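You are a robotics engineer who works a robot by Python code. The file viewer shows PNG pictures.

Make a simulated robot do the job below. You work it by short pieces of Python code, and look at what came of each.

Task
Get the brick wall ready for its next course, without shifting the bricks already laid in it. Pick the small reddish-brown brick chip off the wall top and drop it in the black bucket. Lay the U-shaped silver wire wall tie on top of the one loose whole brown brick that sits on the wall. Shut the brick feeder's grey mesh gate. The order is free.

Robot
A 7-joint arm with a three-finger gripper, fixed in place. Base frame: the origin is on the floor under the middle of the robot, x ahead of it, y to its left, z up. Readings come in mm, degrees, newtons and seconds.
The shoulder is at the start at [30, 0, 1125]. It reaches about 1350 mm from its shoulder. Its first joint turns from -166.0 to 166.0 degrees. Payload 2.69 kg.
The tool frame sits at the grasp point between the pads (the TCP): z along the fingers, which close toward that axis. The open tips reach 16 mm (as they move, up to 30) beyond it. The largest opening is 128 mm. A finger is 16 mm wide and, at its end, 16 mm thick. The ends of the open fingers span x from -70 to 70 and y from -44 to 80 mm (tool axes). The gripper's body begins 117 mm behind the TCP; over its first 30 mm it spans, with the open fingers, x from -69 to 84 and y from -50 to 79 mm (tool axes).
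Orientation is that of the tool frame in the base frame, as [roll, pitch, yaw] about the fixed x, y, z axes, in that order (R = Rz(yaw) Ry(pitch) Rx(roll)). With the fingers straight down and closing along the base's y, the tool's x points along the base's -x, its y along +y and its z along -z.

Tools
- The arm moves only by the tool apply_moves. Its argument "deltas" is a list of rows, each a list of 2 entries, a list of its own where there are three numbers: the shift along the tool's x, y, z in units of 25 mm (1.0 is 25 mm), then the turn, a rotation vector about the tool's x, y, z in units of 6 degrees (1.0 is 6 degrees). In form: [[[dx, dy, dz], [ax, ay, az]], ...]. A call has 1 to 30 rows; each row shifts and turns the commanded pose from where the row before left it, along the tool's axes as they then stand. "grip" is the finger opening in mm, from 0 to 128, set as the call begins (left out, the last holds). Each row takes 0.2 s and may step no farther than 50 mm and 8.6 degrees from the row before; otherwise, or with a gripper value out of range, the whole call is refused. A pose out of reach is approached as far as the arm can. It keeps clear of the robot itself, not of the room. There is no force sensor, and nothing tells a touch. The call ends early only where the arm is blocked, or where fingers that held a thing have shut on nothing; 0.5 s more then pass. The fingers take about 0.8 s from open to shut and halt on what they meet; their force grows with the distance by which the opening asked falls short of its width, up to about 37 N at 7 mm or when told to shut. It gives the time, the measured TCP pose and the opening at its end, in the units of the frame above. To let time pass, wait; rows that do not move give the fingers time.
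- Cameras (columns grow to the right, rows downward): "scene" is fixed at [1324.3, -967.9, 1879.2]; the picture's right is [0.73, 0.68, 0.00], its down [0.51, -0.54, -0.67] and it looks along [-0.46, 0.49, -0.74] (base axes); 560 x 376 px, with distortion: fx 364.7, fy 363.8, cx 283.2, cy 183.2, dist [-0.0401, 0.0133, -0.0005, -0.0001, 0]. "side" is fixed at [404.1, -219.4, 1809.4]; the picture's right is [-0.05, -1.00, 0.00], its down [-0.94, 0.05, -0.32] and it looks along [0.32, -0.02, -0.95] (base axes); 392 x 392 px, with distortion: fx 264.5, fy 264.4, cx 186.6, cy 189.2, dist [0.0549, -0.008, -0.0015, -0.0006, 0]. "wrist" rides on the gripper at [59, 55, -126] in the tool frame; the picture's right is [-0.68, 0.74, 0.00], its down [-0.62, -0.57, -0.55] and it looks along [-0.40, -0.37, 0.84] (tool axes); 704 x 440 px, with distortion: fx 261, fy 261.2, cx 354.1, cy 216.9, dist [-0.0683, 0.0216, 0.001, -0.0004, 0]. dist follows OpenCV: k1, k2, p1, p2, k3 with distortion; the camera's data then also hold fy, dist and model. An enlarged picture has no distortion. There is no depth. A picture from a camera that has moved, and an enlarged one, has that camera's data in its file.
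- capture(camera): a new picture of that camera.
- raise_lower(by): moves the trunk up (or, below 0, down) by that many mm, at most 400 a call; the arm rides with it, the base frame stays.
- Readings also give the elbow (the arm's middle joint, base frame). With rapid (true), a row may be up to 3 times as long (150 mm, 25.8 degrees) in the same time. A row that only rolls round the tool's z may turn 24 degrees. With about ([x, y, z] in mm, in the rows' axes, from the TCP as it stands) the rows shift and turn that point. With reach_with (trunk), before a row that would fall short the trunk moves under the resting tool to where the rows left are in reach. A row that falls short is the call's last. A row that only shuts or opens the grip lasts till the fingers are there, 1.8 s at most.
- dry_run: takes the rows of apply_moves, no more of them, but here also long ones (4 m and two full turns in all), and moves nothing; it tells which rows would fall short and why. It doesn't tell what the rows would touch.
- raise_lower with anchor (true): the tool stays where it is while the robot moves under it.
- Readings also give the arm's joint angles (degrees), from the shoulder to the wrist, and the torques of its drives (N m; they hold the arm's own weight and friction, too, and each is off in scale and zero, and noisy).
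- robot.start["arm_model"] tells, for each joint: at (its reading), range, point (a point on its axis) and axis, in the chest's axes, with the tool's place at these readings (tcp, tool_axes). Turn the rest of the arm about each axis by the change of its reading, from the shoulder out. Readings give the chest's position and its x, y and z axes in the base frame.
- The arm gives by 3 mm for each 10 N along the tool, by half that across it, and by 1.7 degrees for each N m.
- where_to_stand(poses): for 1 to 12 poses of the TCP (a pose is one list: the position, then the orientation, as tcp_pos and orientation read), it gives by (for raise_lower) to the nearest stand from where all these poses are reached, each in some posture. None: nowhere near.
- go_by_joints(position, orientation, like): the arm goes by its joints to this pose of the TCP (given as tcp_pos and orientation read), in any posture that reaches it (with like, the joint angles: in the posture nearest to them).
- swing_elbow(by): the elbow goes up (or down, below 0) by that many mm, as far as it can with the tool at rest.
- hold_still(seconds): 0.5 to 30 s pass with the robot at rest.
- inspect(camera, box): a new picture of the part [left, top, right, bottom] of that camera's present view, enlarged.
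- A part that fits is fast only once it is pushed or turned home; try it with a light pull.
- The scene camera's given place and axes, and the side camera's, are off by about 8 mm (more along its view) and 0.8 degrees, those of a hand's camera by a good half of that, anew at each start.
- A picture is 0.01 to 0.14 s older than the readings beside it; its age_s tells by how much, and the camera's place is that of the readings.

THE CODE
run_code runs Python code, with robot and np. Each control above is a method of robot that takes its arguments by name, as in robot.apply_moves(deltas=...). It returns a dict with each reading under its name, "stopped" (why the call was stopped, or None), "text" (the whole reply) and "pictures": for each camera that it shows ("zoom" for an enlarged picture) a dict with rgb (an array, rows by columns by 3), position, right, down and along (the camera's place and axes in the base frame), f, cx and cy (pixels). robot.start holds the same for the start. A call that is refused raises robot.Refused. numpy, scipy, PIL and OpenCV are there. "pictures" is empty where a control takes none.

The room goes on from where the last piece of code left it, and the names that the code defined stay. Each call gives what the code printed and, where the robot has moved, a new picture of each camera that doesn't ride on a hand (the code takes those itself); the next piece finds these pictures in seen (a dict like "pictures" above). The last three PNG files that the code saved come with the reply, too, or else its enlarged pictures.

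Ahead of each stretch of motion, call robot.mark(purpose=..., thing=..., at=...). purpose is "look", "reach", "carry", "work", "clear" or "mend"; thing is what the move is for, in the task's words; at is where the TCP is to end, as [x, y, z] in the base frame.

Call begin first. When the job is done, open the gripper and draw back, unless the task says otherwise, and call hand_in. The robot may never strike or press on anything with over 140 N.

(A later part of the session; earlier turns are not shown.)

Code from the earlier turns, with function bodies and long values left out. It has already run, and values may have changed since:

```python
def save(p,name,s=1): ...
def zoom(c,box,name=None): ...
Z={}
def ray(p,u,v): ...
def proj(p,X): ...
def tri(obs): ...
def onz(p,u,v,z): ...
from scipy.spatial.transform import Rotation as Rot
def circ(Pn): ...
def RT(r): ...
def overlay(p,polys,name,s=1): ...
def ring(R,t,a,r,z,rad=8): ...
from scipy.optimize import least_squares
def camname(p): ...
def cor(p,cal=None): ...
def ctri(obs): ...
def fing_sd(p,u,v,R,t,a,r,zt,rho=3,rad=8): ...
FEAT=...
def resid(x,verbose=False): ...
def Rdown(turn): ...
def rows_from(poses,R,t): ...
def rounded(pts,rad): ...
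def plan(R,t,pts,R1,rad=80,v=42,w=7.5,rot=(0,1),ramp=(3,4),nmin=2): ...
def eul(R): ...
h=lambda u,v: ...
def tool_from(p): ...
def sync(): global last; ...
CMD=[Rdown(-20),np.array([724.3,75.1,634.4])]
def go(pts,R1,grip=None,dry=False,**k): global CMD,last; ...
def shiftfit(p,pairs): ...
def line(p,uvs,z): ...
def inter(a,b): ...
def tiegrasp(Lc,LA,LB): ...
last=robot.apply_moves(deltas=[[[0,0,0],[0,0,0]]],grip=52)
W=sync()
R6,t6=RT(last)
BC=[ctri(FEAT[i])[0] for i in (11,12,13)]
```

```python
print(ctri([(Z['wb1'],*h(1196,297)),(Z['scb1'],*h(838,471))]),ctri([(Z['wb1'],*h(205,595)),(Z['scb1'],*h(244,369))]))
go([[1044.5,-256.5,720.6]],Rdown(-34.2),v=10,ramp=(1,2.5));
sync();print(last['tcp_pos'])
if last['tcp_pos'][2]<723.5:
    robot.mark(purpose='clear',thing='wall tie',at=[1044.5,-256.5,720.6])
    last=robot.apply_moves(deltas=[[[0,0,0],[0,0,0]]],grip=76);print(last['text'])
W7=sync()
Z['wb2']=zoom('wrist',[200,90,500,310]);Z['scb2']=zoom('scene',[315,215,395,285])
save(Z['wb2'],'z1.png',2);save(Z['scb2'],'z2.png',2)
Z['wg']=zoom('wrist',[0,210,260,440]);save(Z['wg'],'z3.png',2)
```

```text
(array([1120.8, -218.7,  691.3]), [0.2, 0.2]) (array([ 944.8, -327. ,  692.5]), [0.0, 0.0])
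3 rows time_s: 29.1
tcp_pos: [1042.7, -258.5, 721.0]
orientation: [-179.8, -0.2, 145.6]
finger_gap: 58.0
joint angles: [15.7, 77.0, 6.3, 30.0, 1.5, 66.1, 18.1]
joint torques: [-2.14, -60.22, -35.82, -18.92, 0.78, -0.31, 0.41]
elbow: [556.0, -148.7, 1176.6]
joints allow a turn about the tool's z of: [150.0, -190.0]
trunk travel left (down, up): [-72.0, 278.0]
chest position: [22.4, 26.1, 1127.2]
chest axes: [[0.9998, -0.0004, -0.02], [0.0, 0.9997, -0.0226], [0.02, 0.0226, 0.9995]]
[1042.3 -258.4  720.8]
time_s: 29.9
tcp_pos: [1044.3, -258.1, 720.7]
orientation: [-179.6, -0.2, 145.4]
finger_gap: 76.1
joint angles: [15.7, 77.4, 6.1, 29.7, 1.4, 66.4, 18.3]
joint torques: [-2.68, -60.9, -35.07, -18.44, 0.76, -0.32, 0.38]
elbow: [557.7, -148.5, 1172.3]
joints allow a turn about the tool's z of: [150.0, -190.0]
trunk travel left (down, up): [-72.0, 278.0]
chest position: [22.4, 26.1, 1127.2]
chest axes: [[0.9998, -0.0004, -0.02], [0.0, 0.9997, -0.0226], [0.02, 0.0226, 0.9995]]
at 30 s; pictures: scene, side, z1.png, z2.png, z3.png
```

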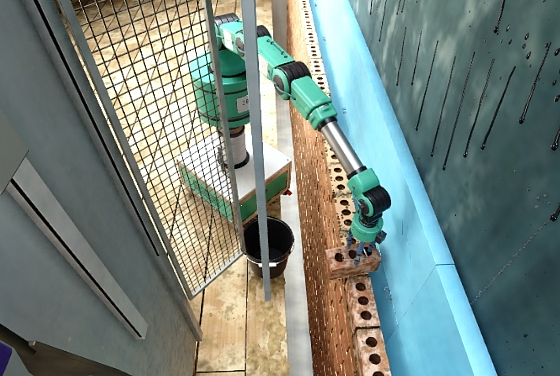

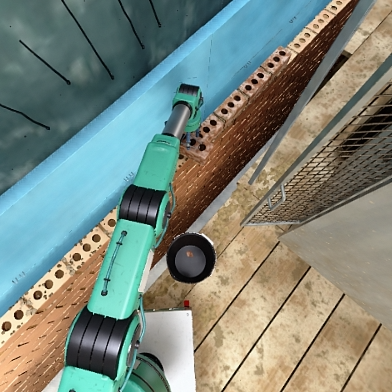

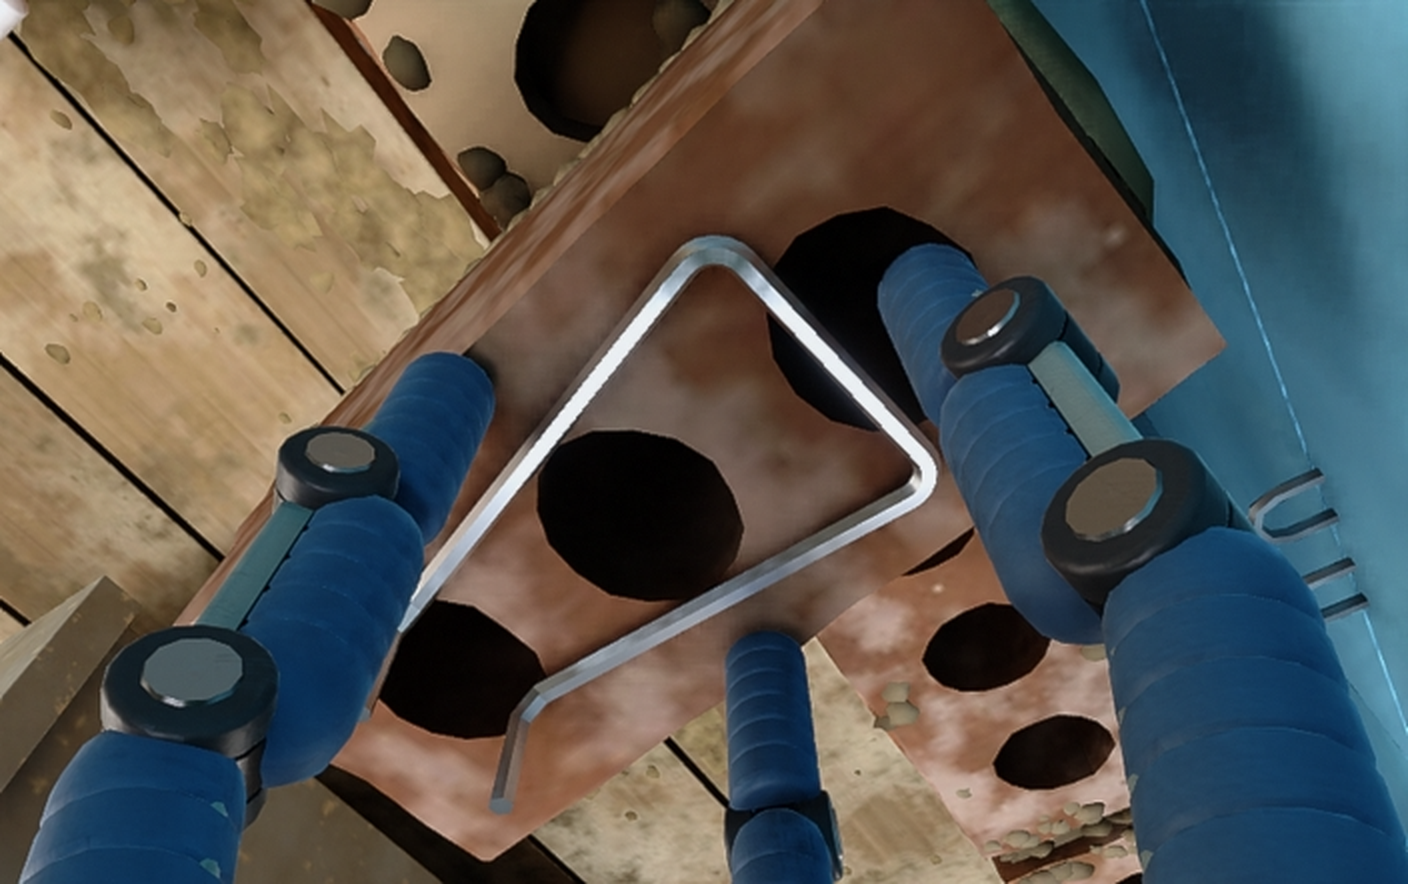

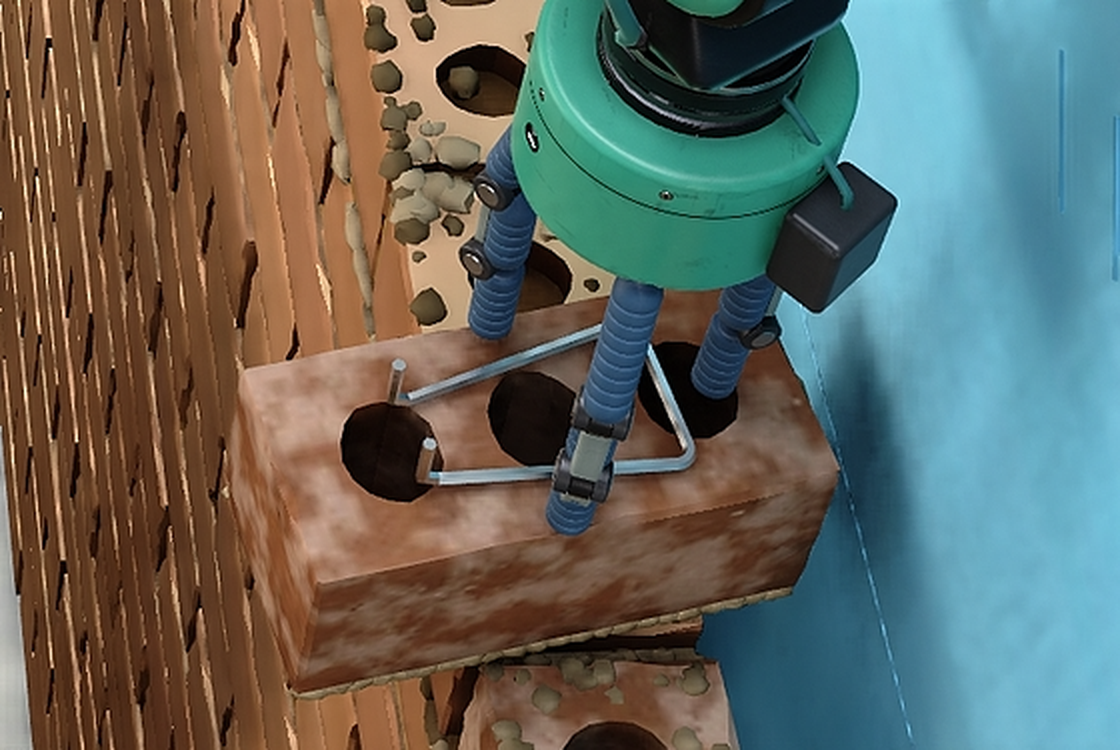

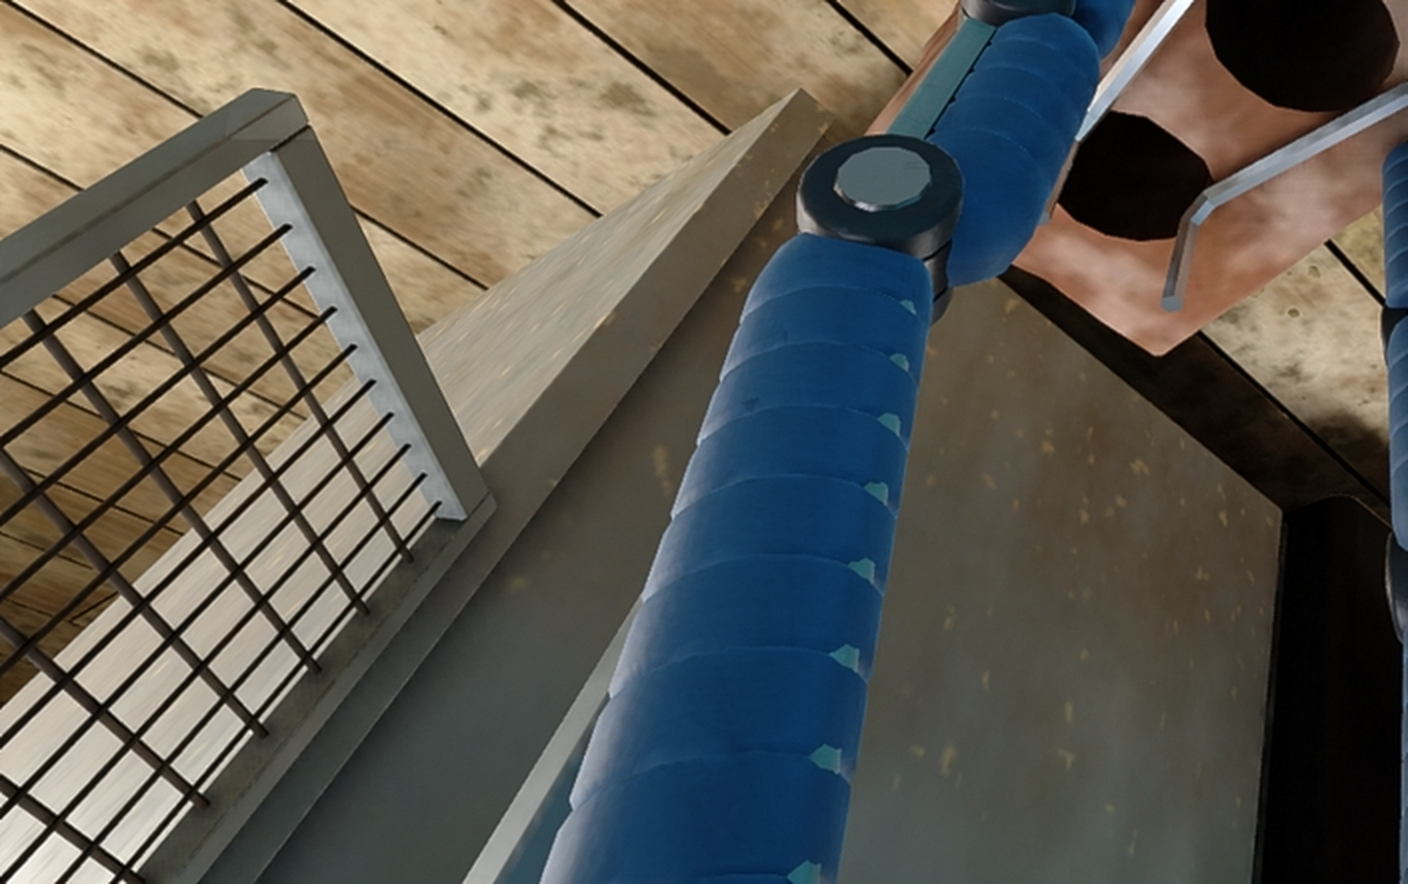

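```python
Z['g1']=zoom('side',[236,170,308,242]);save(Z['g1'],'z1.png',3)
Z['g2']=zoom('scene',[180,240,280,308]);save(Z['g2'],'z2.png',2.5)
Z['g3']=zoom('scene',[185,40,275,130]);save(Z['g3'],'z3.png',2.5)
```

```text
at 30 s; pictures: z1.png, z2.png, z3.png
```

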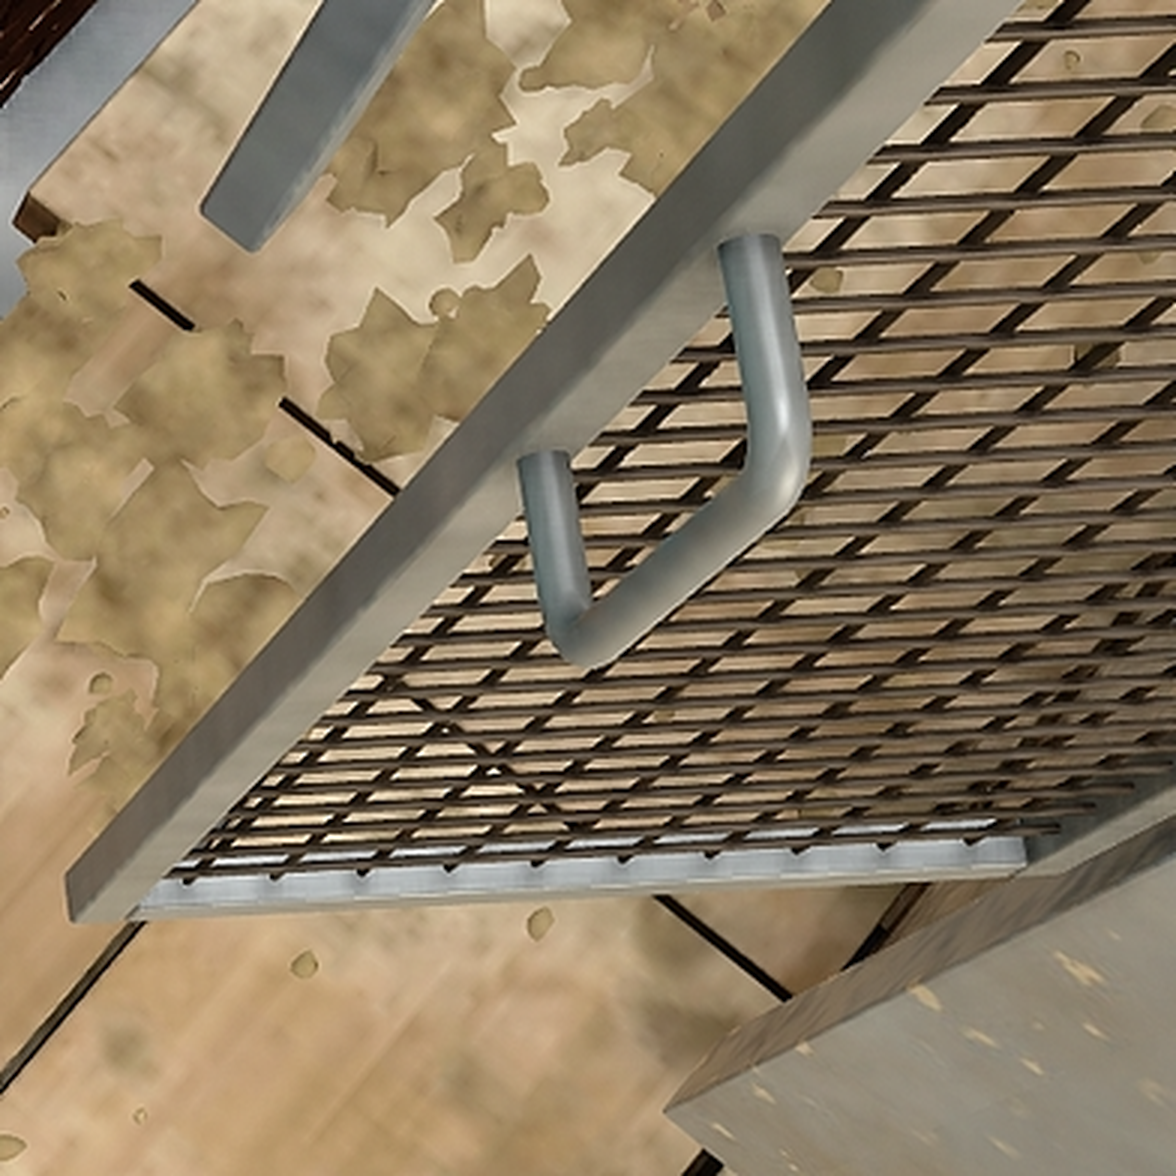

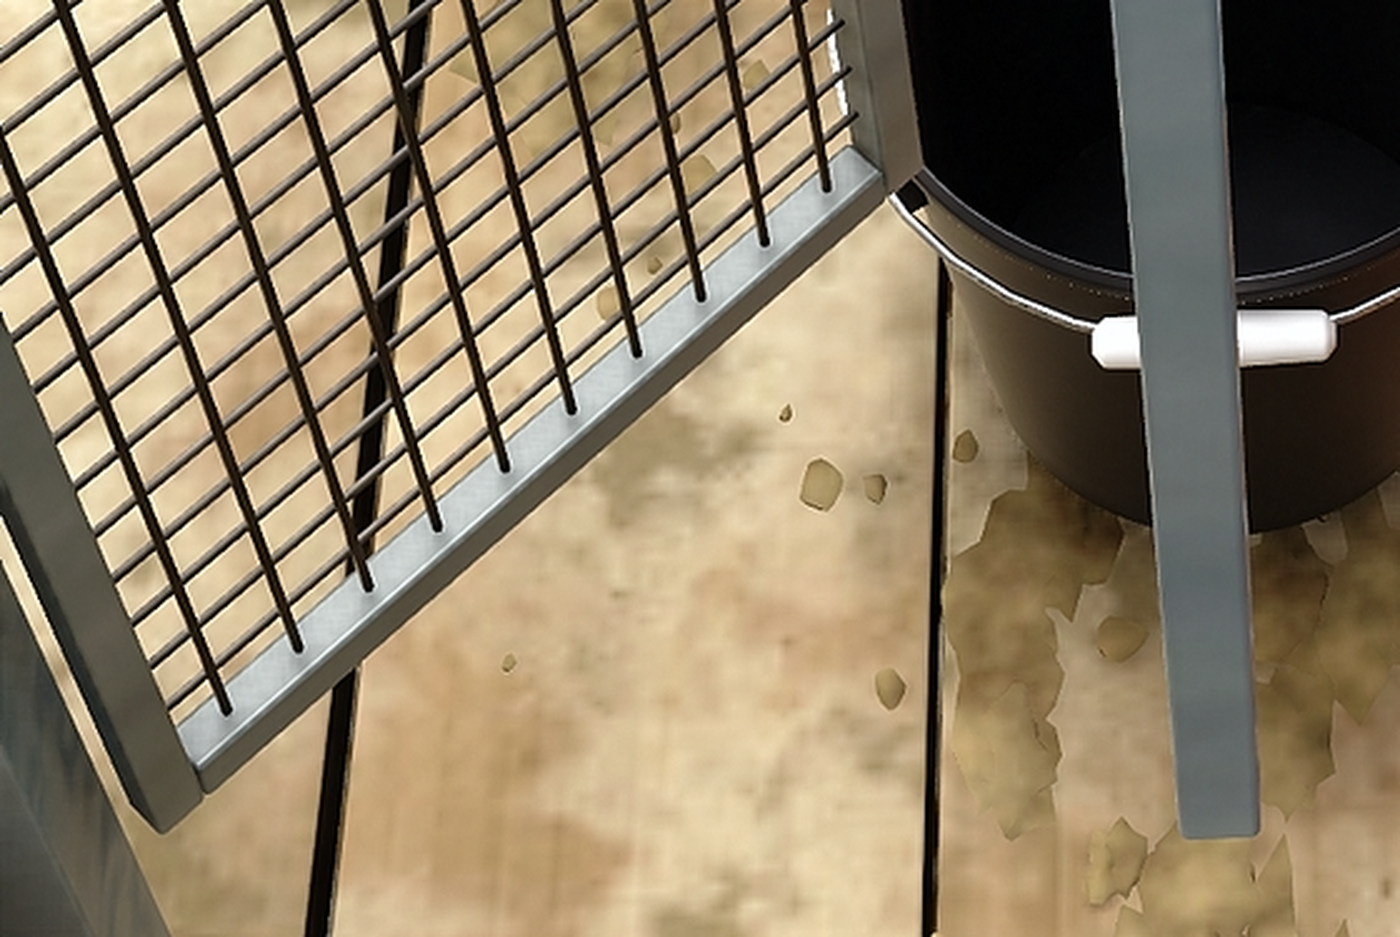

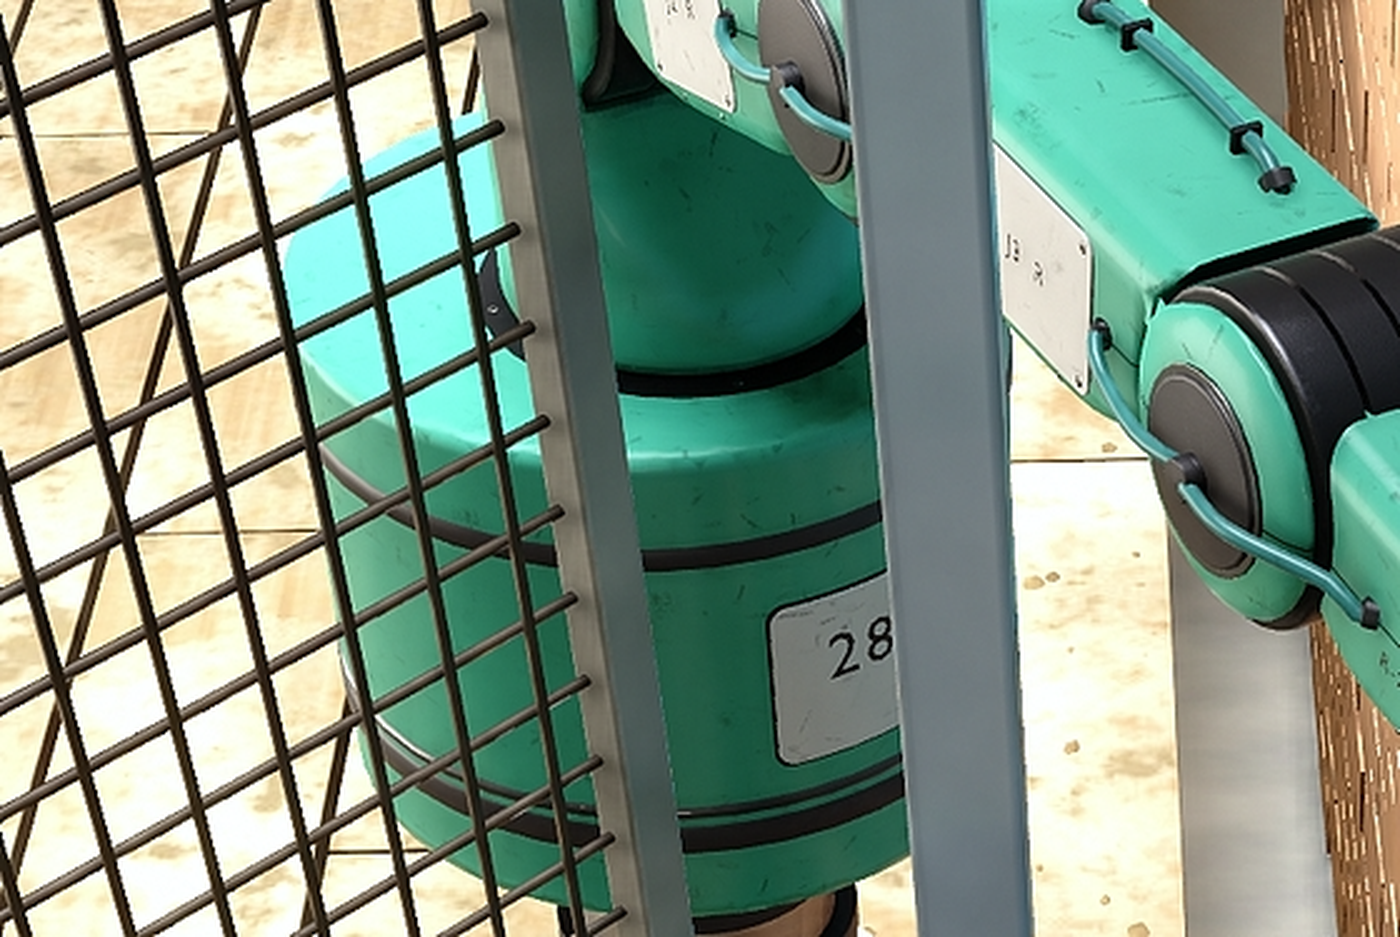

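```python
s3=lambda u,v:((u+.5)/3-.5,(v+.5)/3-.5);s25=lambda u,v:((u+.5)/2.5-.5,(v+.5)/2.5-.5)
G={'free inner bottom':[(66,875),(921,170),(296,94)],'free outer bottom':[(73,922),None,(250,88)],
'wire1':[(189,882),(827,190),(263,182)],'wire10':[(972,840),(226,713),(438,505)],
'hinge inner bottom':[None,(163,834),(496,507)],'hinge outer bottom':[(1058,874),(130,803),None],
'rail top hinge outer':[(1027,862),(178,728),(436,516)]}
GX={}
for k,o in G.items():
    ob=[(c,*f(*u)) for c,f,u in zip((Z['g1'],Z['g2'],Z['wg']),(s3,s25,h),o) if u]
    GX[k],e=ctri(ob);print(k,GX[k],e)
for z in (520,530,540):
    print(z,[onz(cor(Z['g1']),*s3(*u),z) for u in [(201,212),(252,252),(290,215)]],[onz(cor(Z['g2']),*s25(*u),z) for u in [(1181,838),(1259,835)]])
d=(GX['wire1']-GX['wire10']);d[2]=0;d/=np.linalg.norm(d);print('gate angle',np.degrees(np.arctan2(d[1],d[0])))
def onplane(p,uv,X,n):
    o,r=ray(cor(p),*uv);return o+r*((X-o)@n)/(r@n)
nrm=np.array([-d[1],d[0],0])
hb=[onplane(Z['g1'],s3(*u),GX['free outer bottom'],nrm) for u in [(750,243),(543,458)]];print('handle feet',hb)
print('bar',[onplane(Z['g1'],s3(*u),(hb[0]+hb[1])/2,d) for u in [(775,490),(680,572),(590,645)]])
```

```text
free inner bottom [ 661.9 -484.3  545.1] [0.4, 0.2, 0.5]
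free outer bottom [ 647.4 -484.2  546.3] [0.0, 0.0]
wire1 [ 654.9 -515.6  563.5] [0.7, 0.7, 0.9]
wire10 [ 655.8 -744.   564.4] [0.6, 0.6, 0.7]
hinge inner bottom [ 663.4 -775.   547.1] [0.8, 0.8]
hinge outer bottom [ 647.8 -775.4  546. ] [0.2, 0.2]
rail top hinge outer [ 649.5 -757.5  564. ] [2.1, 2.2, 1.7]
520 [array([ 876.8, -556.2,  520. ]), array([ 862.6, -570.7,  520. ]), array([ 874.4, -584.3,  520. ])] [array([ 862.7, -574.7,  520. ]), array([ 878.3, -559. ,  520. ])]
530 [array([ 873.1, -553.6,  530. ]), array([ 859. , -567.9,  530. ]), array([ 870.8, -581.4,  530. ])] [array([ 866.1, -577.6,  530. ]), array([ 881.6, -562. ,  530. ])]
540 [array([ 869.5, -551. ,  540. ]), array([ 855.5, -565.2,  540. ]), array([ 867.1, -578.6,  540. ])] [array([ 869.4, -580.5,  540. ]), array([ 884.9, -565. ,  540. ])]
gate angle 90.2280507777345
handle feet [array([ 647.4, -490.9, 1120. ]), array([ 647.4, -491. ,  999.2])]
bar [array([ 606.5, -491.1, 1111.5]), array([ 606.4, -491.1, 1061.8]), array([ 607.2, -491.1, 1008.8])]
at 30 s; pictures: none, as the robot has not moved
```

```python
Rz=lambda a:Rot.from_euler('z',a,degrees=True).as_matrix();Ry=lambda a:Rot.from_euler('y',a,degrees=True).as_matrix()
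ss=lambda x:(lambda f:f*f*(3-2*f))(np.clip(x,0,1))
BAR=np.array([606.4,-491.8,1060]);HINGE=np.array([655.6,-773,1060])
Rg=Rz(-20)@Ry(-90)@Rdown(0);tg=BAR-Rg@np.array([0,4.7,12]);tpre=tg-Rg@np.array([0,-3,48])
pts=[CMD[1],[1044,-257,800],[560,-310,1040],tg-Rg@np.array([0,-10,85]),tpre]
C=rounded(pts,[45,130,40]);S=np.r_[0,np.cumsum(np.linalg.norm(np.diff(C,axis=0),axis=1)+1e-9)]
n=27;k=np.arange(n)+.5;sp=np.minimum(1,np.minimum(k/3,(n-k)/7));U=np.cumsum(sp)/sp.sum()
az0=np.degrees(np.arctan2(CMD[1][1],CMD[1][0]-30))
PA=[]
for u in U:
    t=np.array([np.interp(u*S[-1],S,C[:,j]) for j in range(3)])
    f=np.clip((u-.09)/.88,0,1);f=.6*f+.4*ss(f)
    az=np.degrees(np.arctan2(t[1],t[0]-30));b=ss((u-.62)/.38);az=(1-b)*az+b*-20
    PA.append((Rz(az)@Ry(-90*f)@Rdown((-34.2-az0)*(1-f)),t))
rowsA=rows_from(PA,*CMD)
print(max(np.linalg.norm(r[0]) for r in rowsA)*25,max(np.linalg.norm(r[1]) for r in rowsA)*6)
print(robot.dry_run(deltas=rowsA)['text'])
arc=[(Rz(-a)@Rg,HINGE+Rz(-a)@(tg-HINGE)) for a in (0,15,30,46)]
print(robot.dry_run(deltas=rows_from(PA[1::2]+arc,*CMD))['text'])
M=robot.start['arm_model'];CA=np.array(robot.start['chest axes']).T;CP=np.array(robot.start['chest position'])
def fk(q):
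    R=np.eye(3);t=np.zeros(3);pp=[]
    for a,p,dq in zip(M['axis'],M['point'],np.array(q)-M['at']):
        pp.append(CP+CA@(R@p+t));r=Rot.from_rotvec(np.radians(dq)*np.array(a)).as_matrix();t=t+R@(p-r@p);R=R@r
    return CA@R@np.array(M['tool_axes']).T,CP+CA@(R@M['tcp']+t),pp
q=np.array(last['joint angles']);print(fk(q)[1],eul(fk(q)[0]))
for R,t in PA+arc:
    q0=q.copy()
    def e(q):
        r,p,_=fk(q);return np.r_[p-t,5*np.degrees(Rot.from_matrix(R.T@r).as_rotvec()),.4*(q-q0)]
    q=least_squares(e,q).x;print(t,q,fk(q)[2][3],fk(q)[2][5])
```

```text
35.10180124845832 5.653123962523093
every row is in reach
every row is in reach
[1028.4 -273.6  732.1] [178.65402240777428, -0.029685500911204848, 145.44641406966545]
[1044.5 -256.5  726.5] [14.2 82.2  3.  25.1  0.  69.5 20. ] [ 564.6 -135.  1140.4] [1042.4 -256.2 1006.6]
[1044.4 -256.6  744. ] [14.2 81.4  2.7 25.3  0.  70.7 20. ] [ 564.4 -135.  1149.7] [1044.3 -256.6 1024. ]
[1042.3 -257.   773.1] [14.3 78.4  3.2 27.3 -0.  71.1 20. ] [ 562.3 -134.9 1175.4] [1042.9 -257.2 1053.1]
[1026.3 -258.9  803.8] [14.6 69.7  7.3 35.6 -0.  66.1 19.7] [ 549.9 -134.9 1237.9] [1021.1 -257.6 1083.6]
[ 997.4 -262.1  823.1] [15.2 59.3 12.9 46.6 -0.  56.7 18.9] [ 525.1 -133.9 1307.2] [ 976.6 -256.4 1102.2]
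[ 966.1 -265.5  838.6] [15.9 50.5 17.4 56.  -0.  47.6 18.1] [ 496.5 -132.  1361.8] [ 926.9 -254.4 1115.5]
[ 934.8 -269.   854.1] [16.6 42.8 21.3 64.1 -0.  39.  17.1] [ 466.  -129.3 1406.6] [ 875.9 -251.4 1127.2]
[ 903.5 -272.4  869.7] [17.3 35.9 24.7 71.5 -0.  30.5 16.1] [ 434.4 -125.8 1444.1] [ 823.8 -247.4 1136.8]
[ 872.2 -275.8  885.2] [18.2 29.5 27.8 78.3 -0.  22.1 15. ] [ 402.1 -121.6 1475.8] [ 771.3 -242.6 1144.1]
[ 840.9 -279.2  900.7] [19.  23.5 30.7 84.7 -0.1 13.6 14. ] [ 370.  -116.7 1502.2] [ 718.8 -237.  1148.9]
[ 809.6 -282.7  916.2] [19.9 17.9 33.4 90.6 -0.5  5.2 13.1] [ 338.4 -111.4 1523.9] [ 666.9 -230.6 1151.2]
[ 778.3 -286.1  931.7] [21.  12.8 36.  96.1 -1.  -3.3 12.4] [ 308.  -106.1 1541.2] [ 615.9 -224.2 1151.1]
[ 747.  -289.5  947.3] [ 22.1   8.   38.5 101.2  -0.6 -11.7  10.8] [ 279.4 -100.6 1554.6] [ 566.7 -217.2 1148.7]
[ 715.7 -292.9  962.8] [ 23.2   3.6  40.9 105.9  -0.3 -20.    9.2] [ 252.9  -95.1 1564.6] [ 519.8 -209.5 1144.4]
[ 684.4 -296.4  978.3] [ 24.4  -0.4  43.2 110.2  -0.1 -28.2   7.8] [ 228.8  -89.8 1571.6] [ 475.4 -201.8 1138.5]
[ 653.2 -300.6  993.8] [ 25.9  -4.   45.5 114.1  -0.5 -36.1   6.8] [ 207.   -85.4 1576.1] [ 433.5 -195.4 1131.6]
[ 622.4 -307.8 1009. ] [ 28.1  -7.2  47.7 117.3  -2.  -43.6   6.2] [ 187.9  -83.7 1578.1] [ 394.2 -193.7 1123.9]
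[ 592.8 -319.6 1023.6] [ 31.4  -9.6  49.8 119.7  -5.3 -50.7   6.1] [ 171.7  -85.9 1577.8] [ 357.6 -199.3 1115.8]
[ 566.1 -338.  1036.7] [ 36.2 -11.   51.6 120.9 -10.7 -57.3   6.7] [ 159.7  -94.4 1574.9] [ 324.6 -215.1 1106.7]
[ 545.6 -364.4 1046.7] [ 42.3 -10.8  53.2 120.2 -18.1 -63.4   7.6] [ 154.1 -112.6 1568.1] [ 297.9 -243.7 1095.8]
[ 534.7 -394.6 1051.8] [ 48.2  -8.7  54.4 117.5 -25.8 -68.4   8.6] [ 154.6 -138.8 1557.2] [ 281.1 -280.3 1082.9]
[ 527.  -420.9 1055.4] [ 52.7  -6.5  55.1 114.7 -31.9 -72.1   9.5] [ 154.1 -162.7 1547. ] [ 269.  -313.8 1072.7]
[ 525.4 -443.1 1058.2] [ 55.6  -4.4  55.3 111.9 -35.9 -74.5  10.3] [ 155.1 -182.1 1538. ] [ 264.5 -341.8 1065.3]
[ 531.8 -459.2 1059.6] [ 56.5  -2.4  55.3 109.3 -37.5 -75.7  10.7] [ 159.8 -195.7 1530.3] [ 269.4 -361.5 1059.8]
[ 540.9 -467.7 1060. ] [ 56.3  -1.4  54.9 107.9 -37.7 -75.1  11.3] [ 164.1 -200.7 1527.8] [ 277.9 -371.5 1060. ]
[ 547.3 -471.6 1060. ] [ 56.   -0.8  54.7 107.1 -37.5 -74.7  11.5] [ 167.3 -202.8 1526.2] [ 284.2 -375.8 1060. ]
[ 549.4 -472.9 1060. ] [ 55.8  -0.6  54.6 106.8 -37.4 -74.5  11.5] [ 168.5 -203.5 1525.7] [ 286.3 -377.1 1060. ]
[ 593.5 -492.1 1060. ] [ 52.9   2.9  53.2 102.2 -34.9 -71.9  12.2] [ 191.5 -212.9 1516.1] [ 330.2 -396.4 1060. ]
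[ 668.3 -485.6 1060. ] [ 38.8   5.2  52.1  99.6  -4.6 -66.9   1.9] [ 249.1 -175.9 1510. ] [ 437.2 -327.3 1059.9]
[ 742.3 -498.7 1060. ] [ 28.4  13.2  47.5  91.5  23.7 -64.3 -10.7] [ 316.1 -154.1 1488.6] [ 560.1 -285.9 1059.6]
[ 814.5 -533.2 1060. ] [ 22.7  25.9  39.7  78.7  48.9 -64.7 -26.1] [ 389.6 -149.6 1445.7] [ 698.1 -278.4 1059.4]
at 30 s; pictures: scene, side
```

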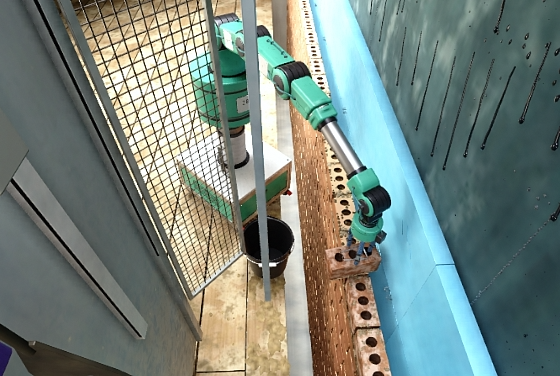

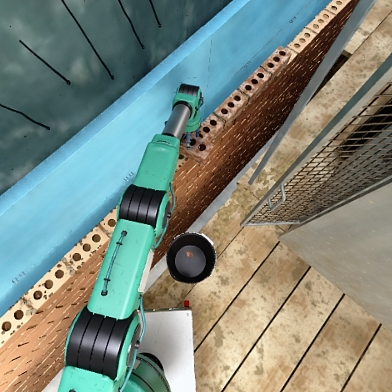

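```python
robot.mark(purpose='reach',thing="brick feeder's mesh gate",at=tg.tolist())
last=robot.apply_moves(deltas=rowsA);print(last['text']);CMD=list(PA[-1])
W8=sync();save(W8,'w.png',2);R8,t8=RT(last)
Z['g4']=zoom('side',[215,160,315,260]);save(Z['g4'],'z1.png',2.5)
```

```text
time_s: 36.3
tcp_pos: [547.1, -474.5, 1062.1]
orientation: [-113.1, 89.8, -133.4]
finger_gap: 76.1
joint angles: [59.7, -1.7, 57.6, 103.9, -41.0, -75.0, 14.5]
joint torques: [-3.15, -25.41, -25.12, -10.44, 1.33, -2.25, 0.41]
elbow: [155.5, -211.5, 1522.9]
joints allow a turn about the tool's z of: [160.0, -180.0]
trunk travel left (down, up): [-72.0, 278.0]
chest position: [22.0, 26.1, 1127.1]
chest axes: [[0.9998, -0.0004, -0.0197], [0.0, 0.9997, -0.0225], [0.0197, 0.0225, 0.9996]]
at 36 s; pictures: scene, side, w.png, z1.png
```

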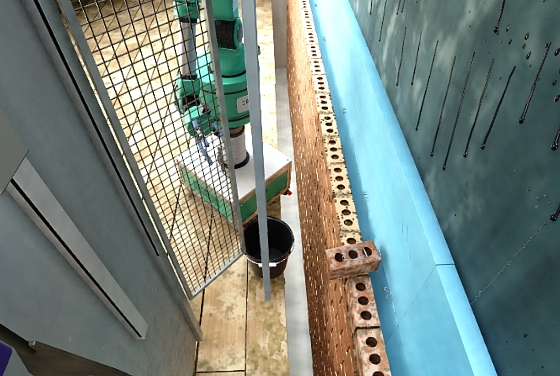

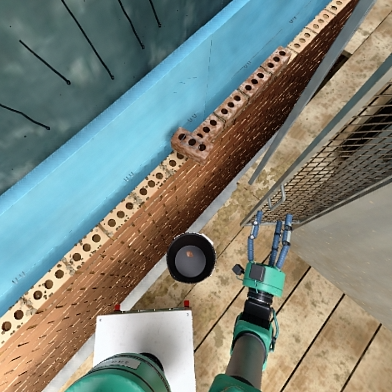

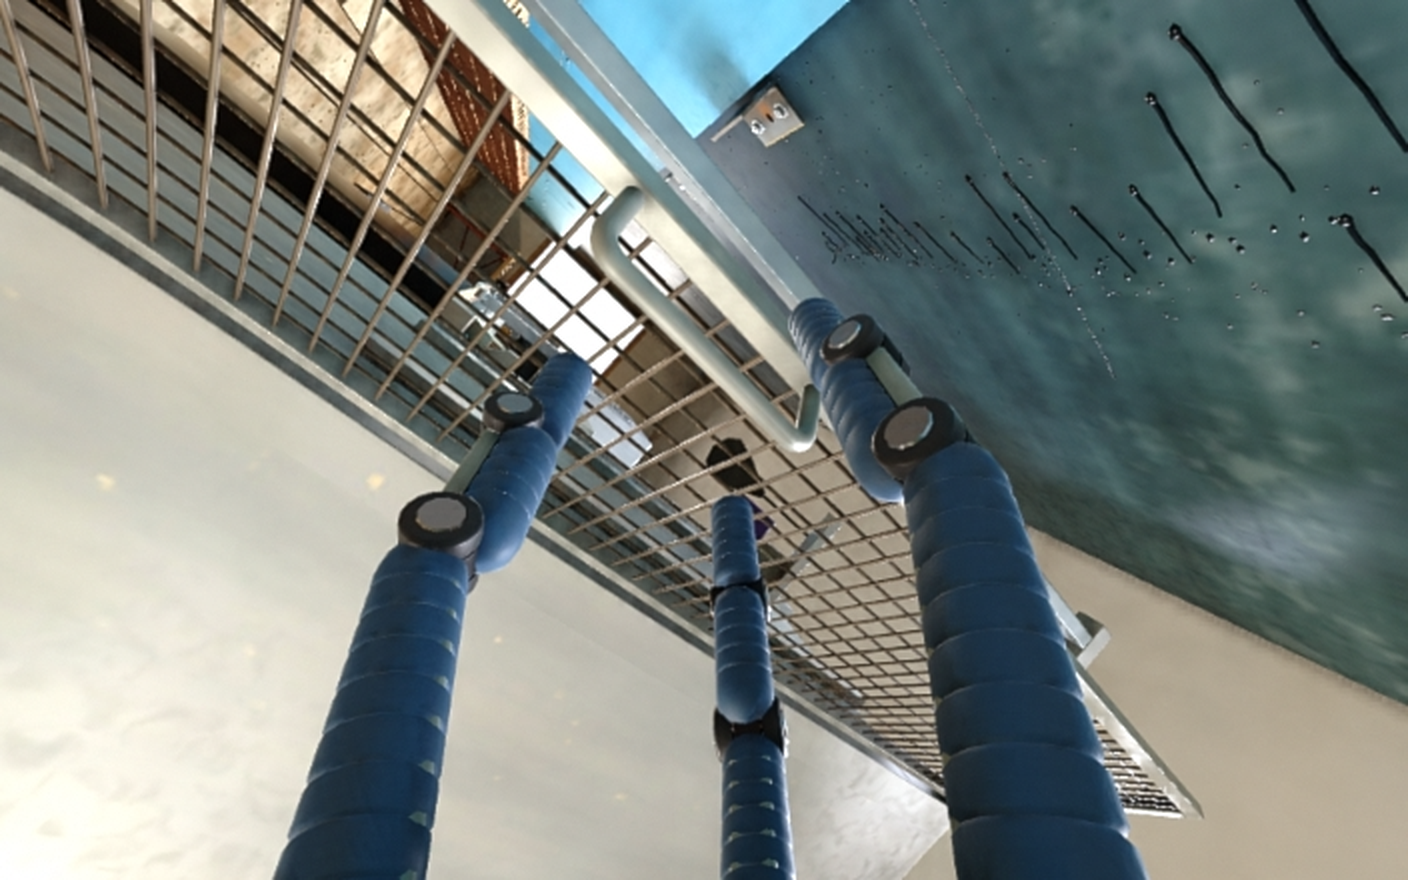

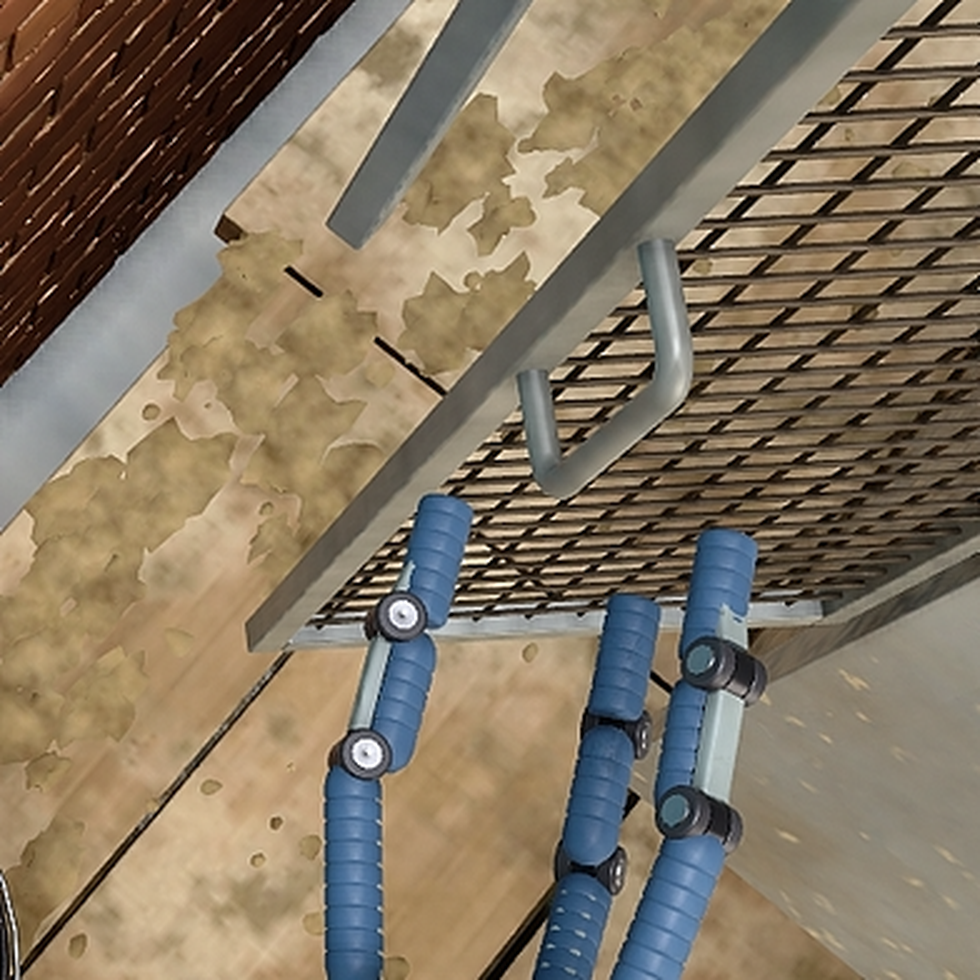

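```python
Z['g5']=zoom('wrist',[270,70,440,240])
vl=lambda x,y,a,b:[[x,y,z] for z in np.linspace(a,b,12)]
overlay(cor(Z['g5']),[vl(606.4,-491.3,1000,1120),vl(647.4,-484.2,950,1200),vl(855.5,-565.2,800,1300),vl(869.5,-551,800,1300)],'z1.png',2)
Z['g6']=zoom('wrist',[315,70,360,110]);save(Z['g6'],'z2.png',1.5)
Z['g7']=zoom('wrist',[0,60,260,260]);overlay(cor(Z['g7']),[vl(647.8,-775.4,546,1300)],'z3.png',2)
```

```text
at 36 s; pictures: z1.png, z2.png, z3.png
```

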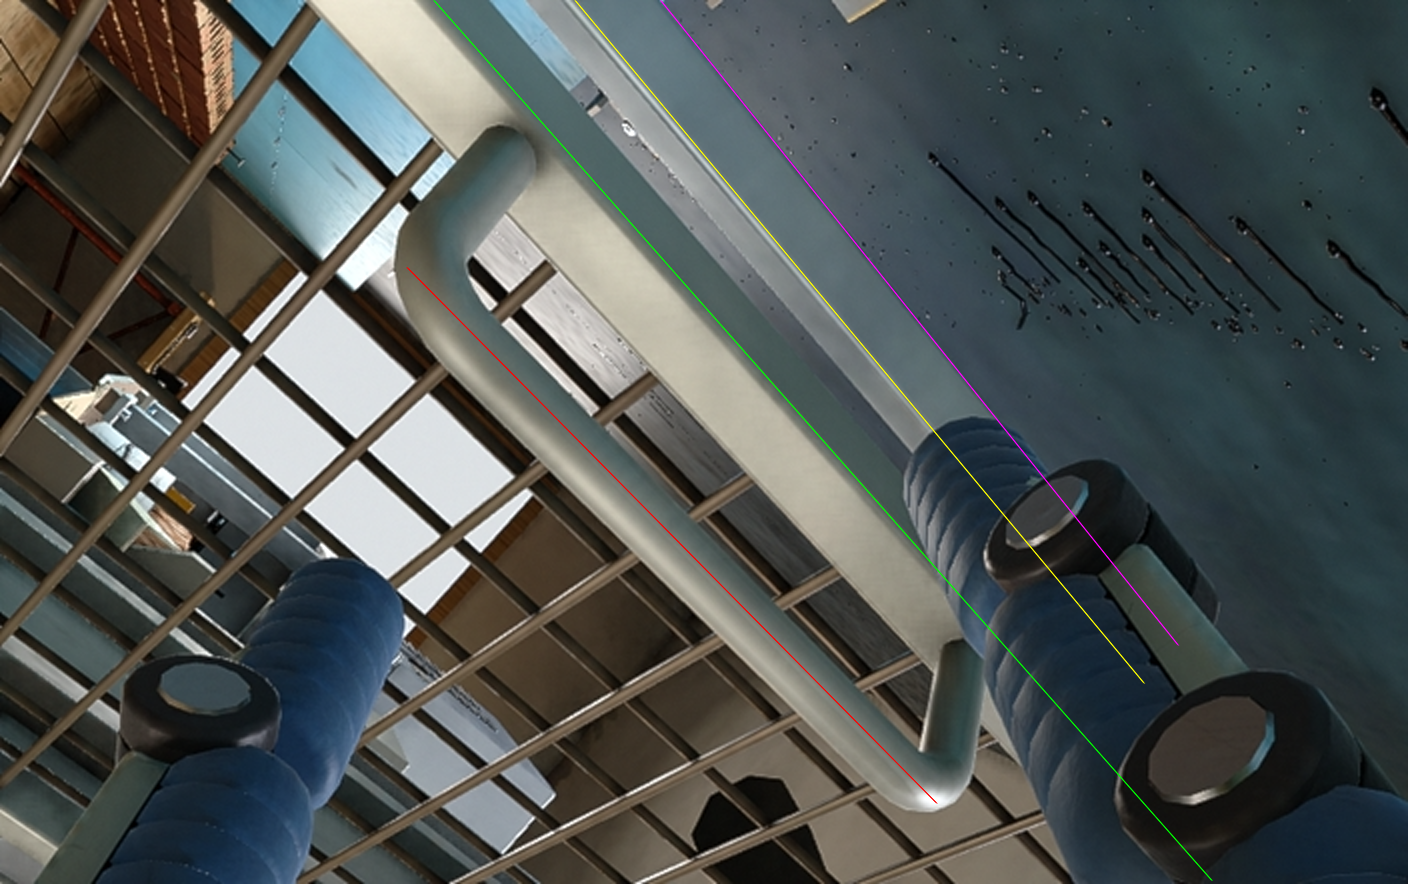

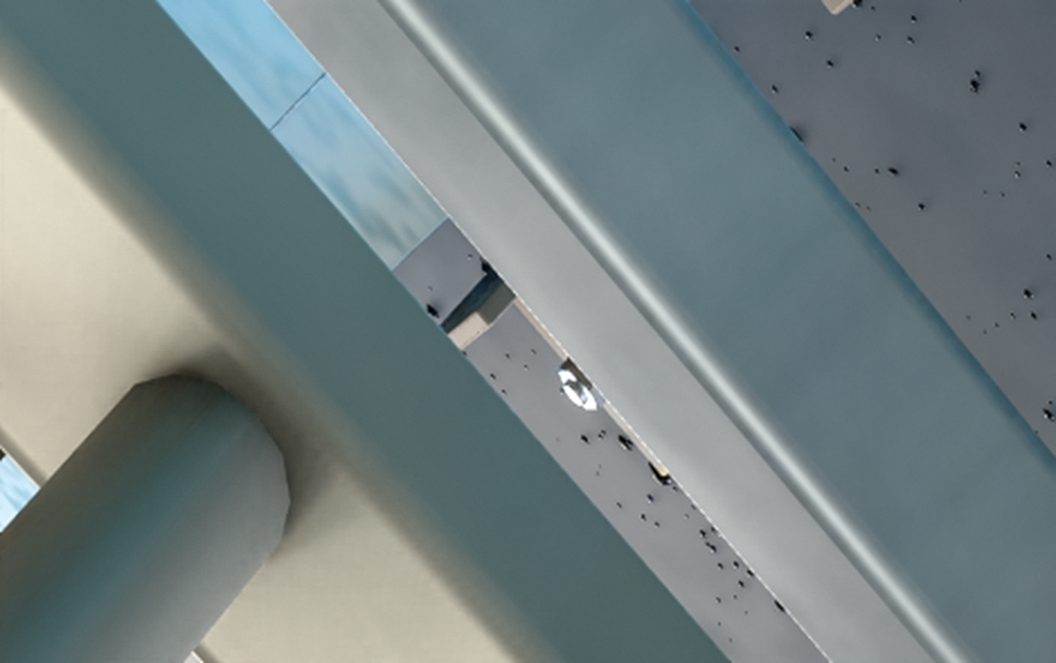

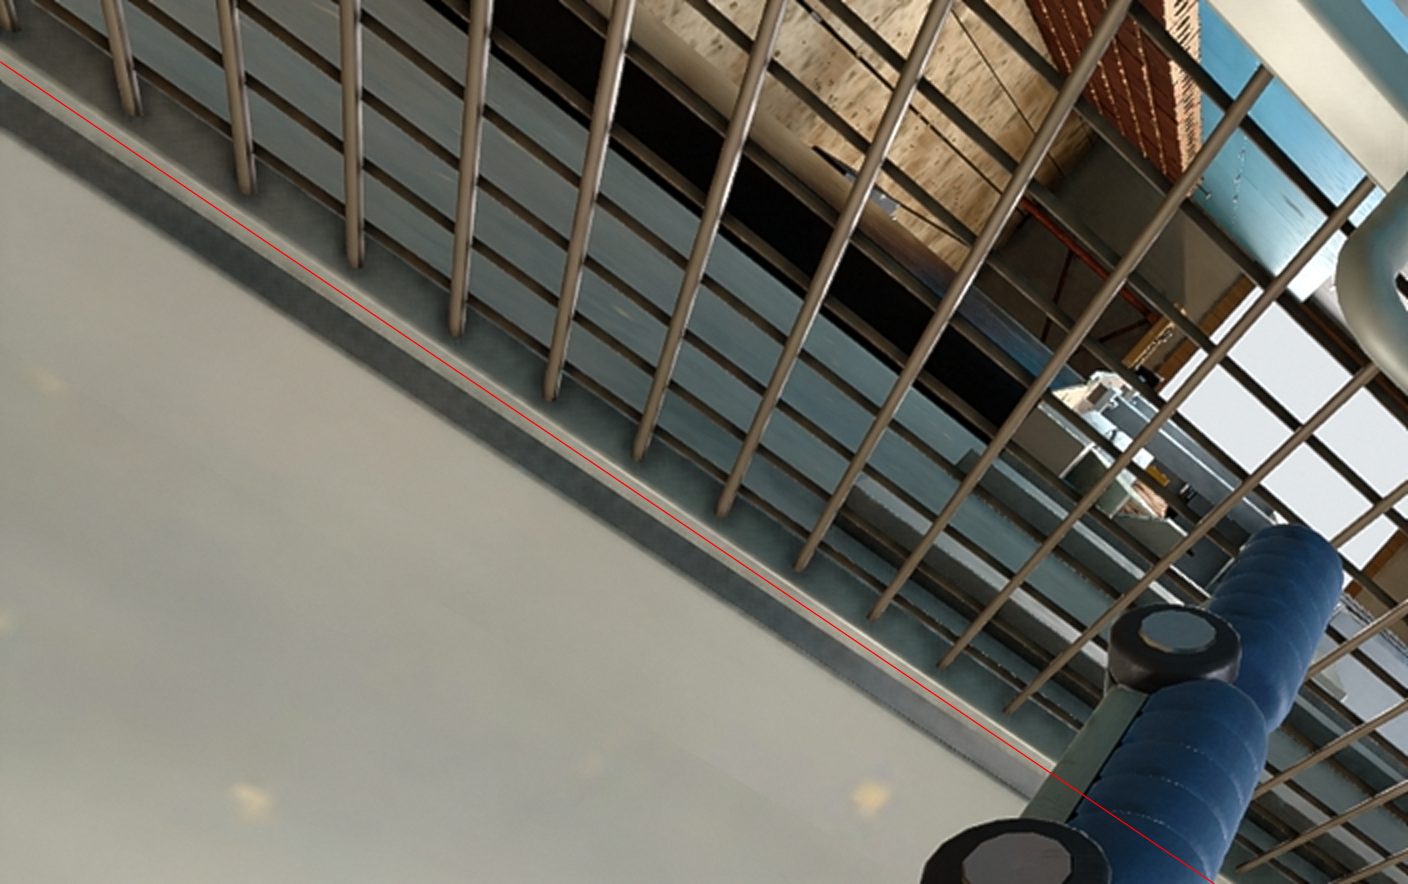

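```python
cab,e=ctri([(Z['g1'],*s3(666,1110)),(Z['wg'],*h(800,88))]);print(cab,e)
cab2,e=ctri([(Z['g1'],*s3(700,1063)),(Z['wg'],*h(836,120))]);print(cab2,e)
def vert(obs):
    A=[];b=[]
    for p,uv in obs:
        o,d=ray(cor(p),*uv);n=np.array([-d[1],d[0]]);n/=np.linalg.norm(n);A.append(n);b.append(n@o[:2])
    s=np.linalg.lstsq(np.array(A),np.array(b),rcond=None)[0];return s,np.array(A)@s-b
ce,e=vert([(Z['wg'],h(800,88)),(Z['wg'],h(480,466)),(Z['g1'],s3(666,1110)),(Z['g1'],s3(1175,850)),(Z['g7'],h(0,128)),(Z['g7'],h(1025,800))]);print('cabinet edge',ce,e)
pe,e=vert([(Z['g1'],s3(201,212)),(Z['g1'],s3(325,0)),(Z['g5'],h(662,0)),(Z['g5'],h(985,415))]);print('post far edge',pe,e)
pn,e=vert([(Z['g1'],s3(252,252)),(Z['g5'],h(565,0)),(Z['g5'],h(925,435)),(Z['g2'],s25(1181,838)),(Z['g2'],s25(1112,0)),(Z['g3'],s25(842,0))]);print('post near edge',pn,e)
nw=np.array([np.cos(np.radians(45.2)),np.sin(np.radians(45.2))]);tw=np.array([nw[1],-nw[0]])
for k,v in dict(cab=ce,cab2=cab2,postnear=pn,postfar=pe,hin=GX['hinge inner bottom'],hout=GX['hinge outer bottom']).items(): print(k,round(v[:2]@nw,1),round(v[:2]@tw,1))
```

```text
[ 638.2 -779.8  161.3] [0.7, 0.7]
[ 661.5 -803.7  158.8] [8.1, 8.1]
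cabinet edge [ 637.5 -780.1] [ 0.2 -0.1 -1.  -2.5  2.   1.4]
post far edge [ 875.1 -554.3] [ 0.6 -0.6 -1.3  1.3]
post near edge [ 859.  -569.6] [-1.4 -0.4  0.6 -1.5 -0.5  0.9]
cab -104.3 1002.0
cab2 -104.2 1035.7
postnear 201.1 1010.9
postfar 223.3 1011.5
hin -82.5 1016.8
hout -93.7 1006.0
at 36 s; pictures: none, as the robot has not moved
```

```python
tg=np.array([607.4,-491.3,1059])-Rg@np.array([0,4.5,12])
go([tg],Rg,grip=46,v=20,ramp=(1.5,2));
last=robot.apply_moves(deltas=[[[0,0,0],[0,0,0]]],grip=14);print(last['text'])
W9=sync();save(W9,'w.png',2);R9,t9=RT(last)
Z['g8']=zoom('side',[215,160,315,260]);save(Z['g8'],'z1.png',2.5)
```

```text
5 rows time_s: 37.8
tcp_pos: [594.0, -493.7, 1059.5]
orientation: [-119.7, 89.7, -140.0]
finger_gap: 46.2
joint angles: [56.2, 1.8, 56.3, 99.2, -38.0, -72.3, 15.1]
joint torques: [-3.63, -29.24, -26.23, -10.33, 1.45, -2.34, 0.37]
elbow: [177.9, -220.7, 1512.9]
joints allow a turn about the tool's z of: [160.0, -190.0]
trunk travel left (down, up): [-74.0, 276.0]
chest position: [22.1, 25.9, 1127.1]
chest axes: [[0.9998, -0.0004, -0.0198], [0.0, 0.9997, -0.0224], [0.0198, 0.0224, 0.9996]]
time_s: 39.1
tcp_pos: [592.8, -492.1, 1060.1]
orientation: [-110.9, 89.9, -131.2]
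finger_gap: 18.2
joint angles: [56.2, 1.8, 56.4, 99.2, -38.0, -72.5, 15.2]
joint torques: [-1.5, -29.39, -27.88, -12.71, 2.01, -2.34, 0.53]
elbow: [177.9, -220.7, 1512.9]
joints allow a turn about the tool's z of: [160.0, -190.0]
trunk travel left (down, up): [-74.0, 276.0]
chest position: [22.1, 26.0, 1127.1]
chest axes: [[0.9998, -0.0004, -0.0197], [0.0, 0.9997, -0.0225], [0.0197, 0.0225, 0.9996]]
at 39 s; pictures: scene, side, w.png, z1.png
```

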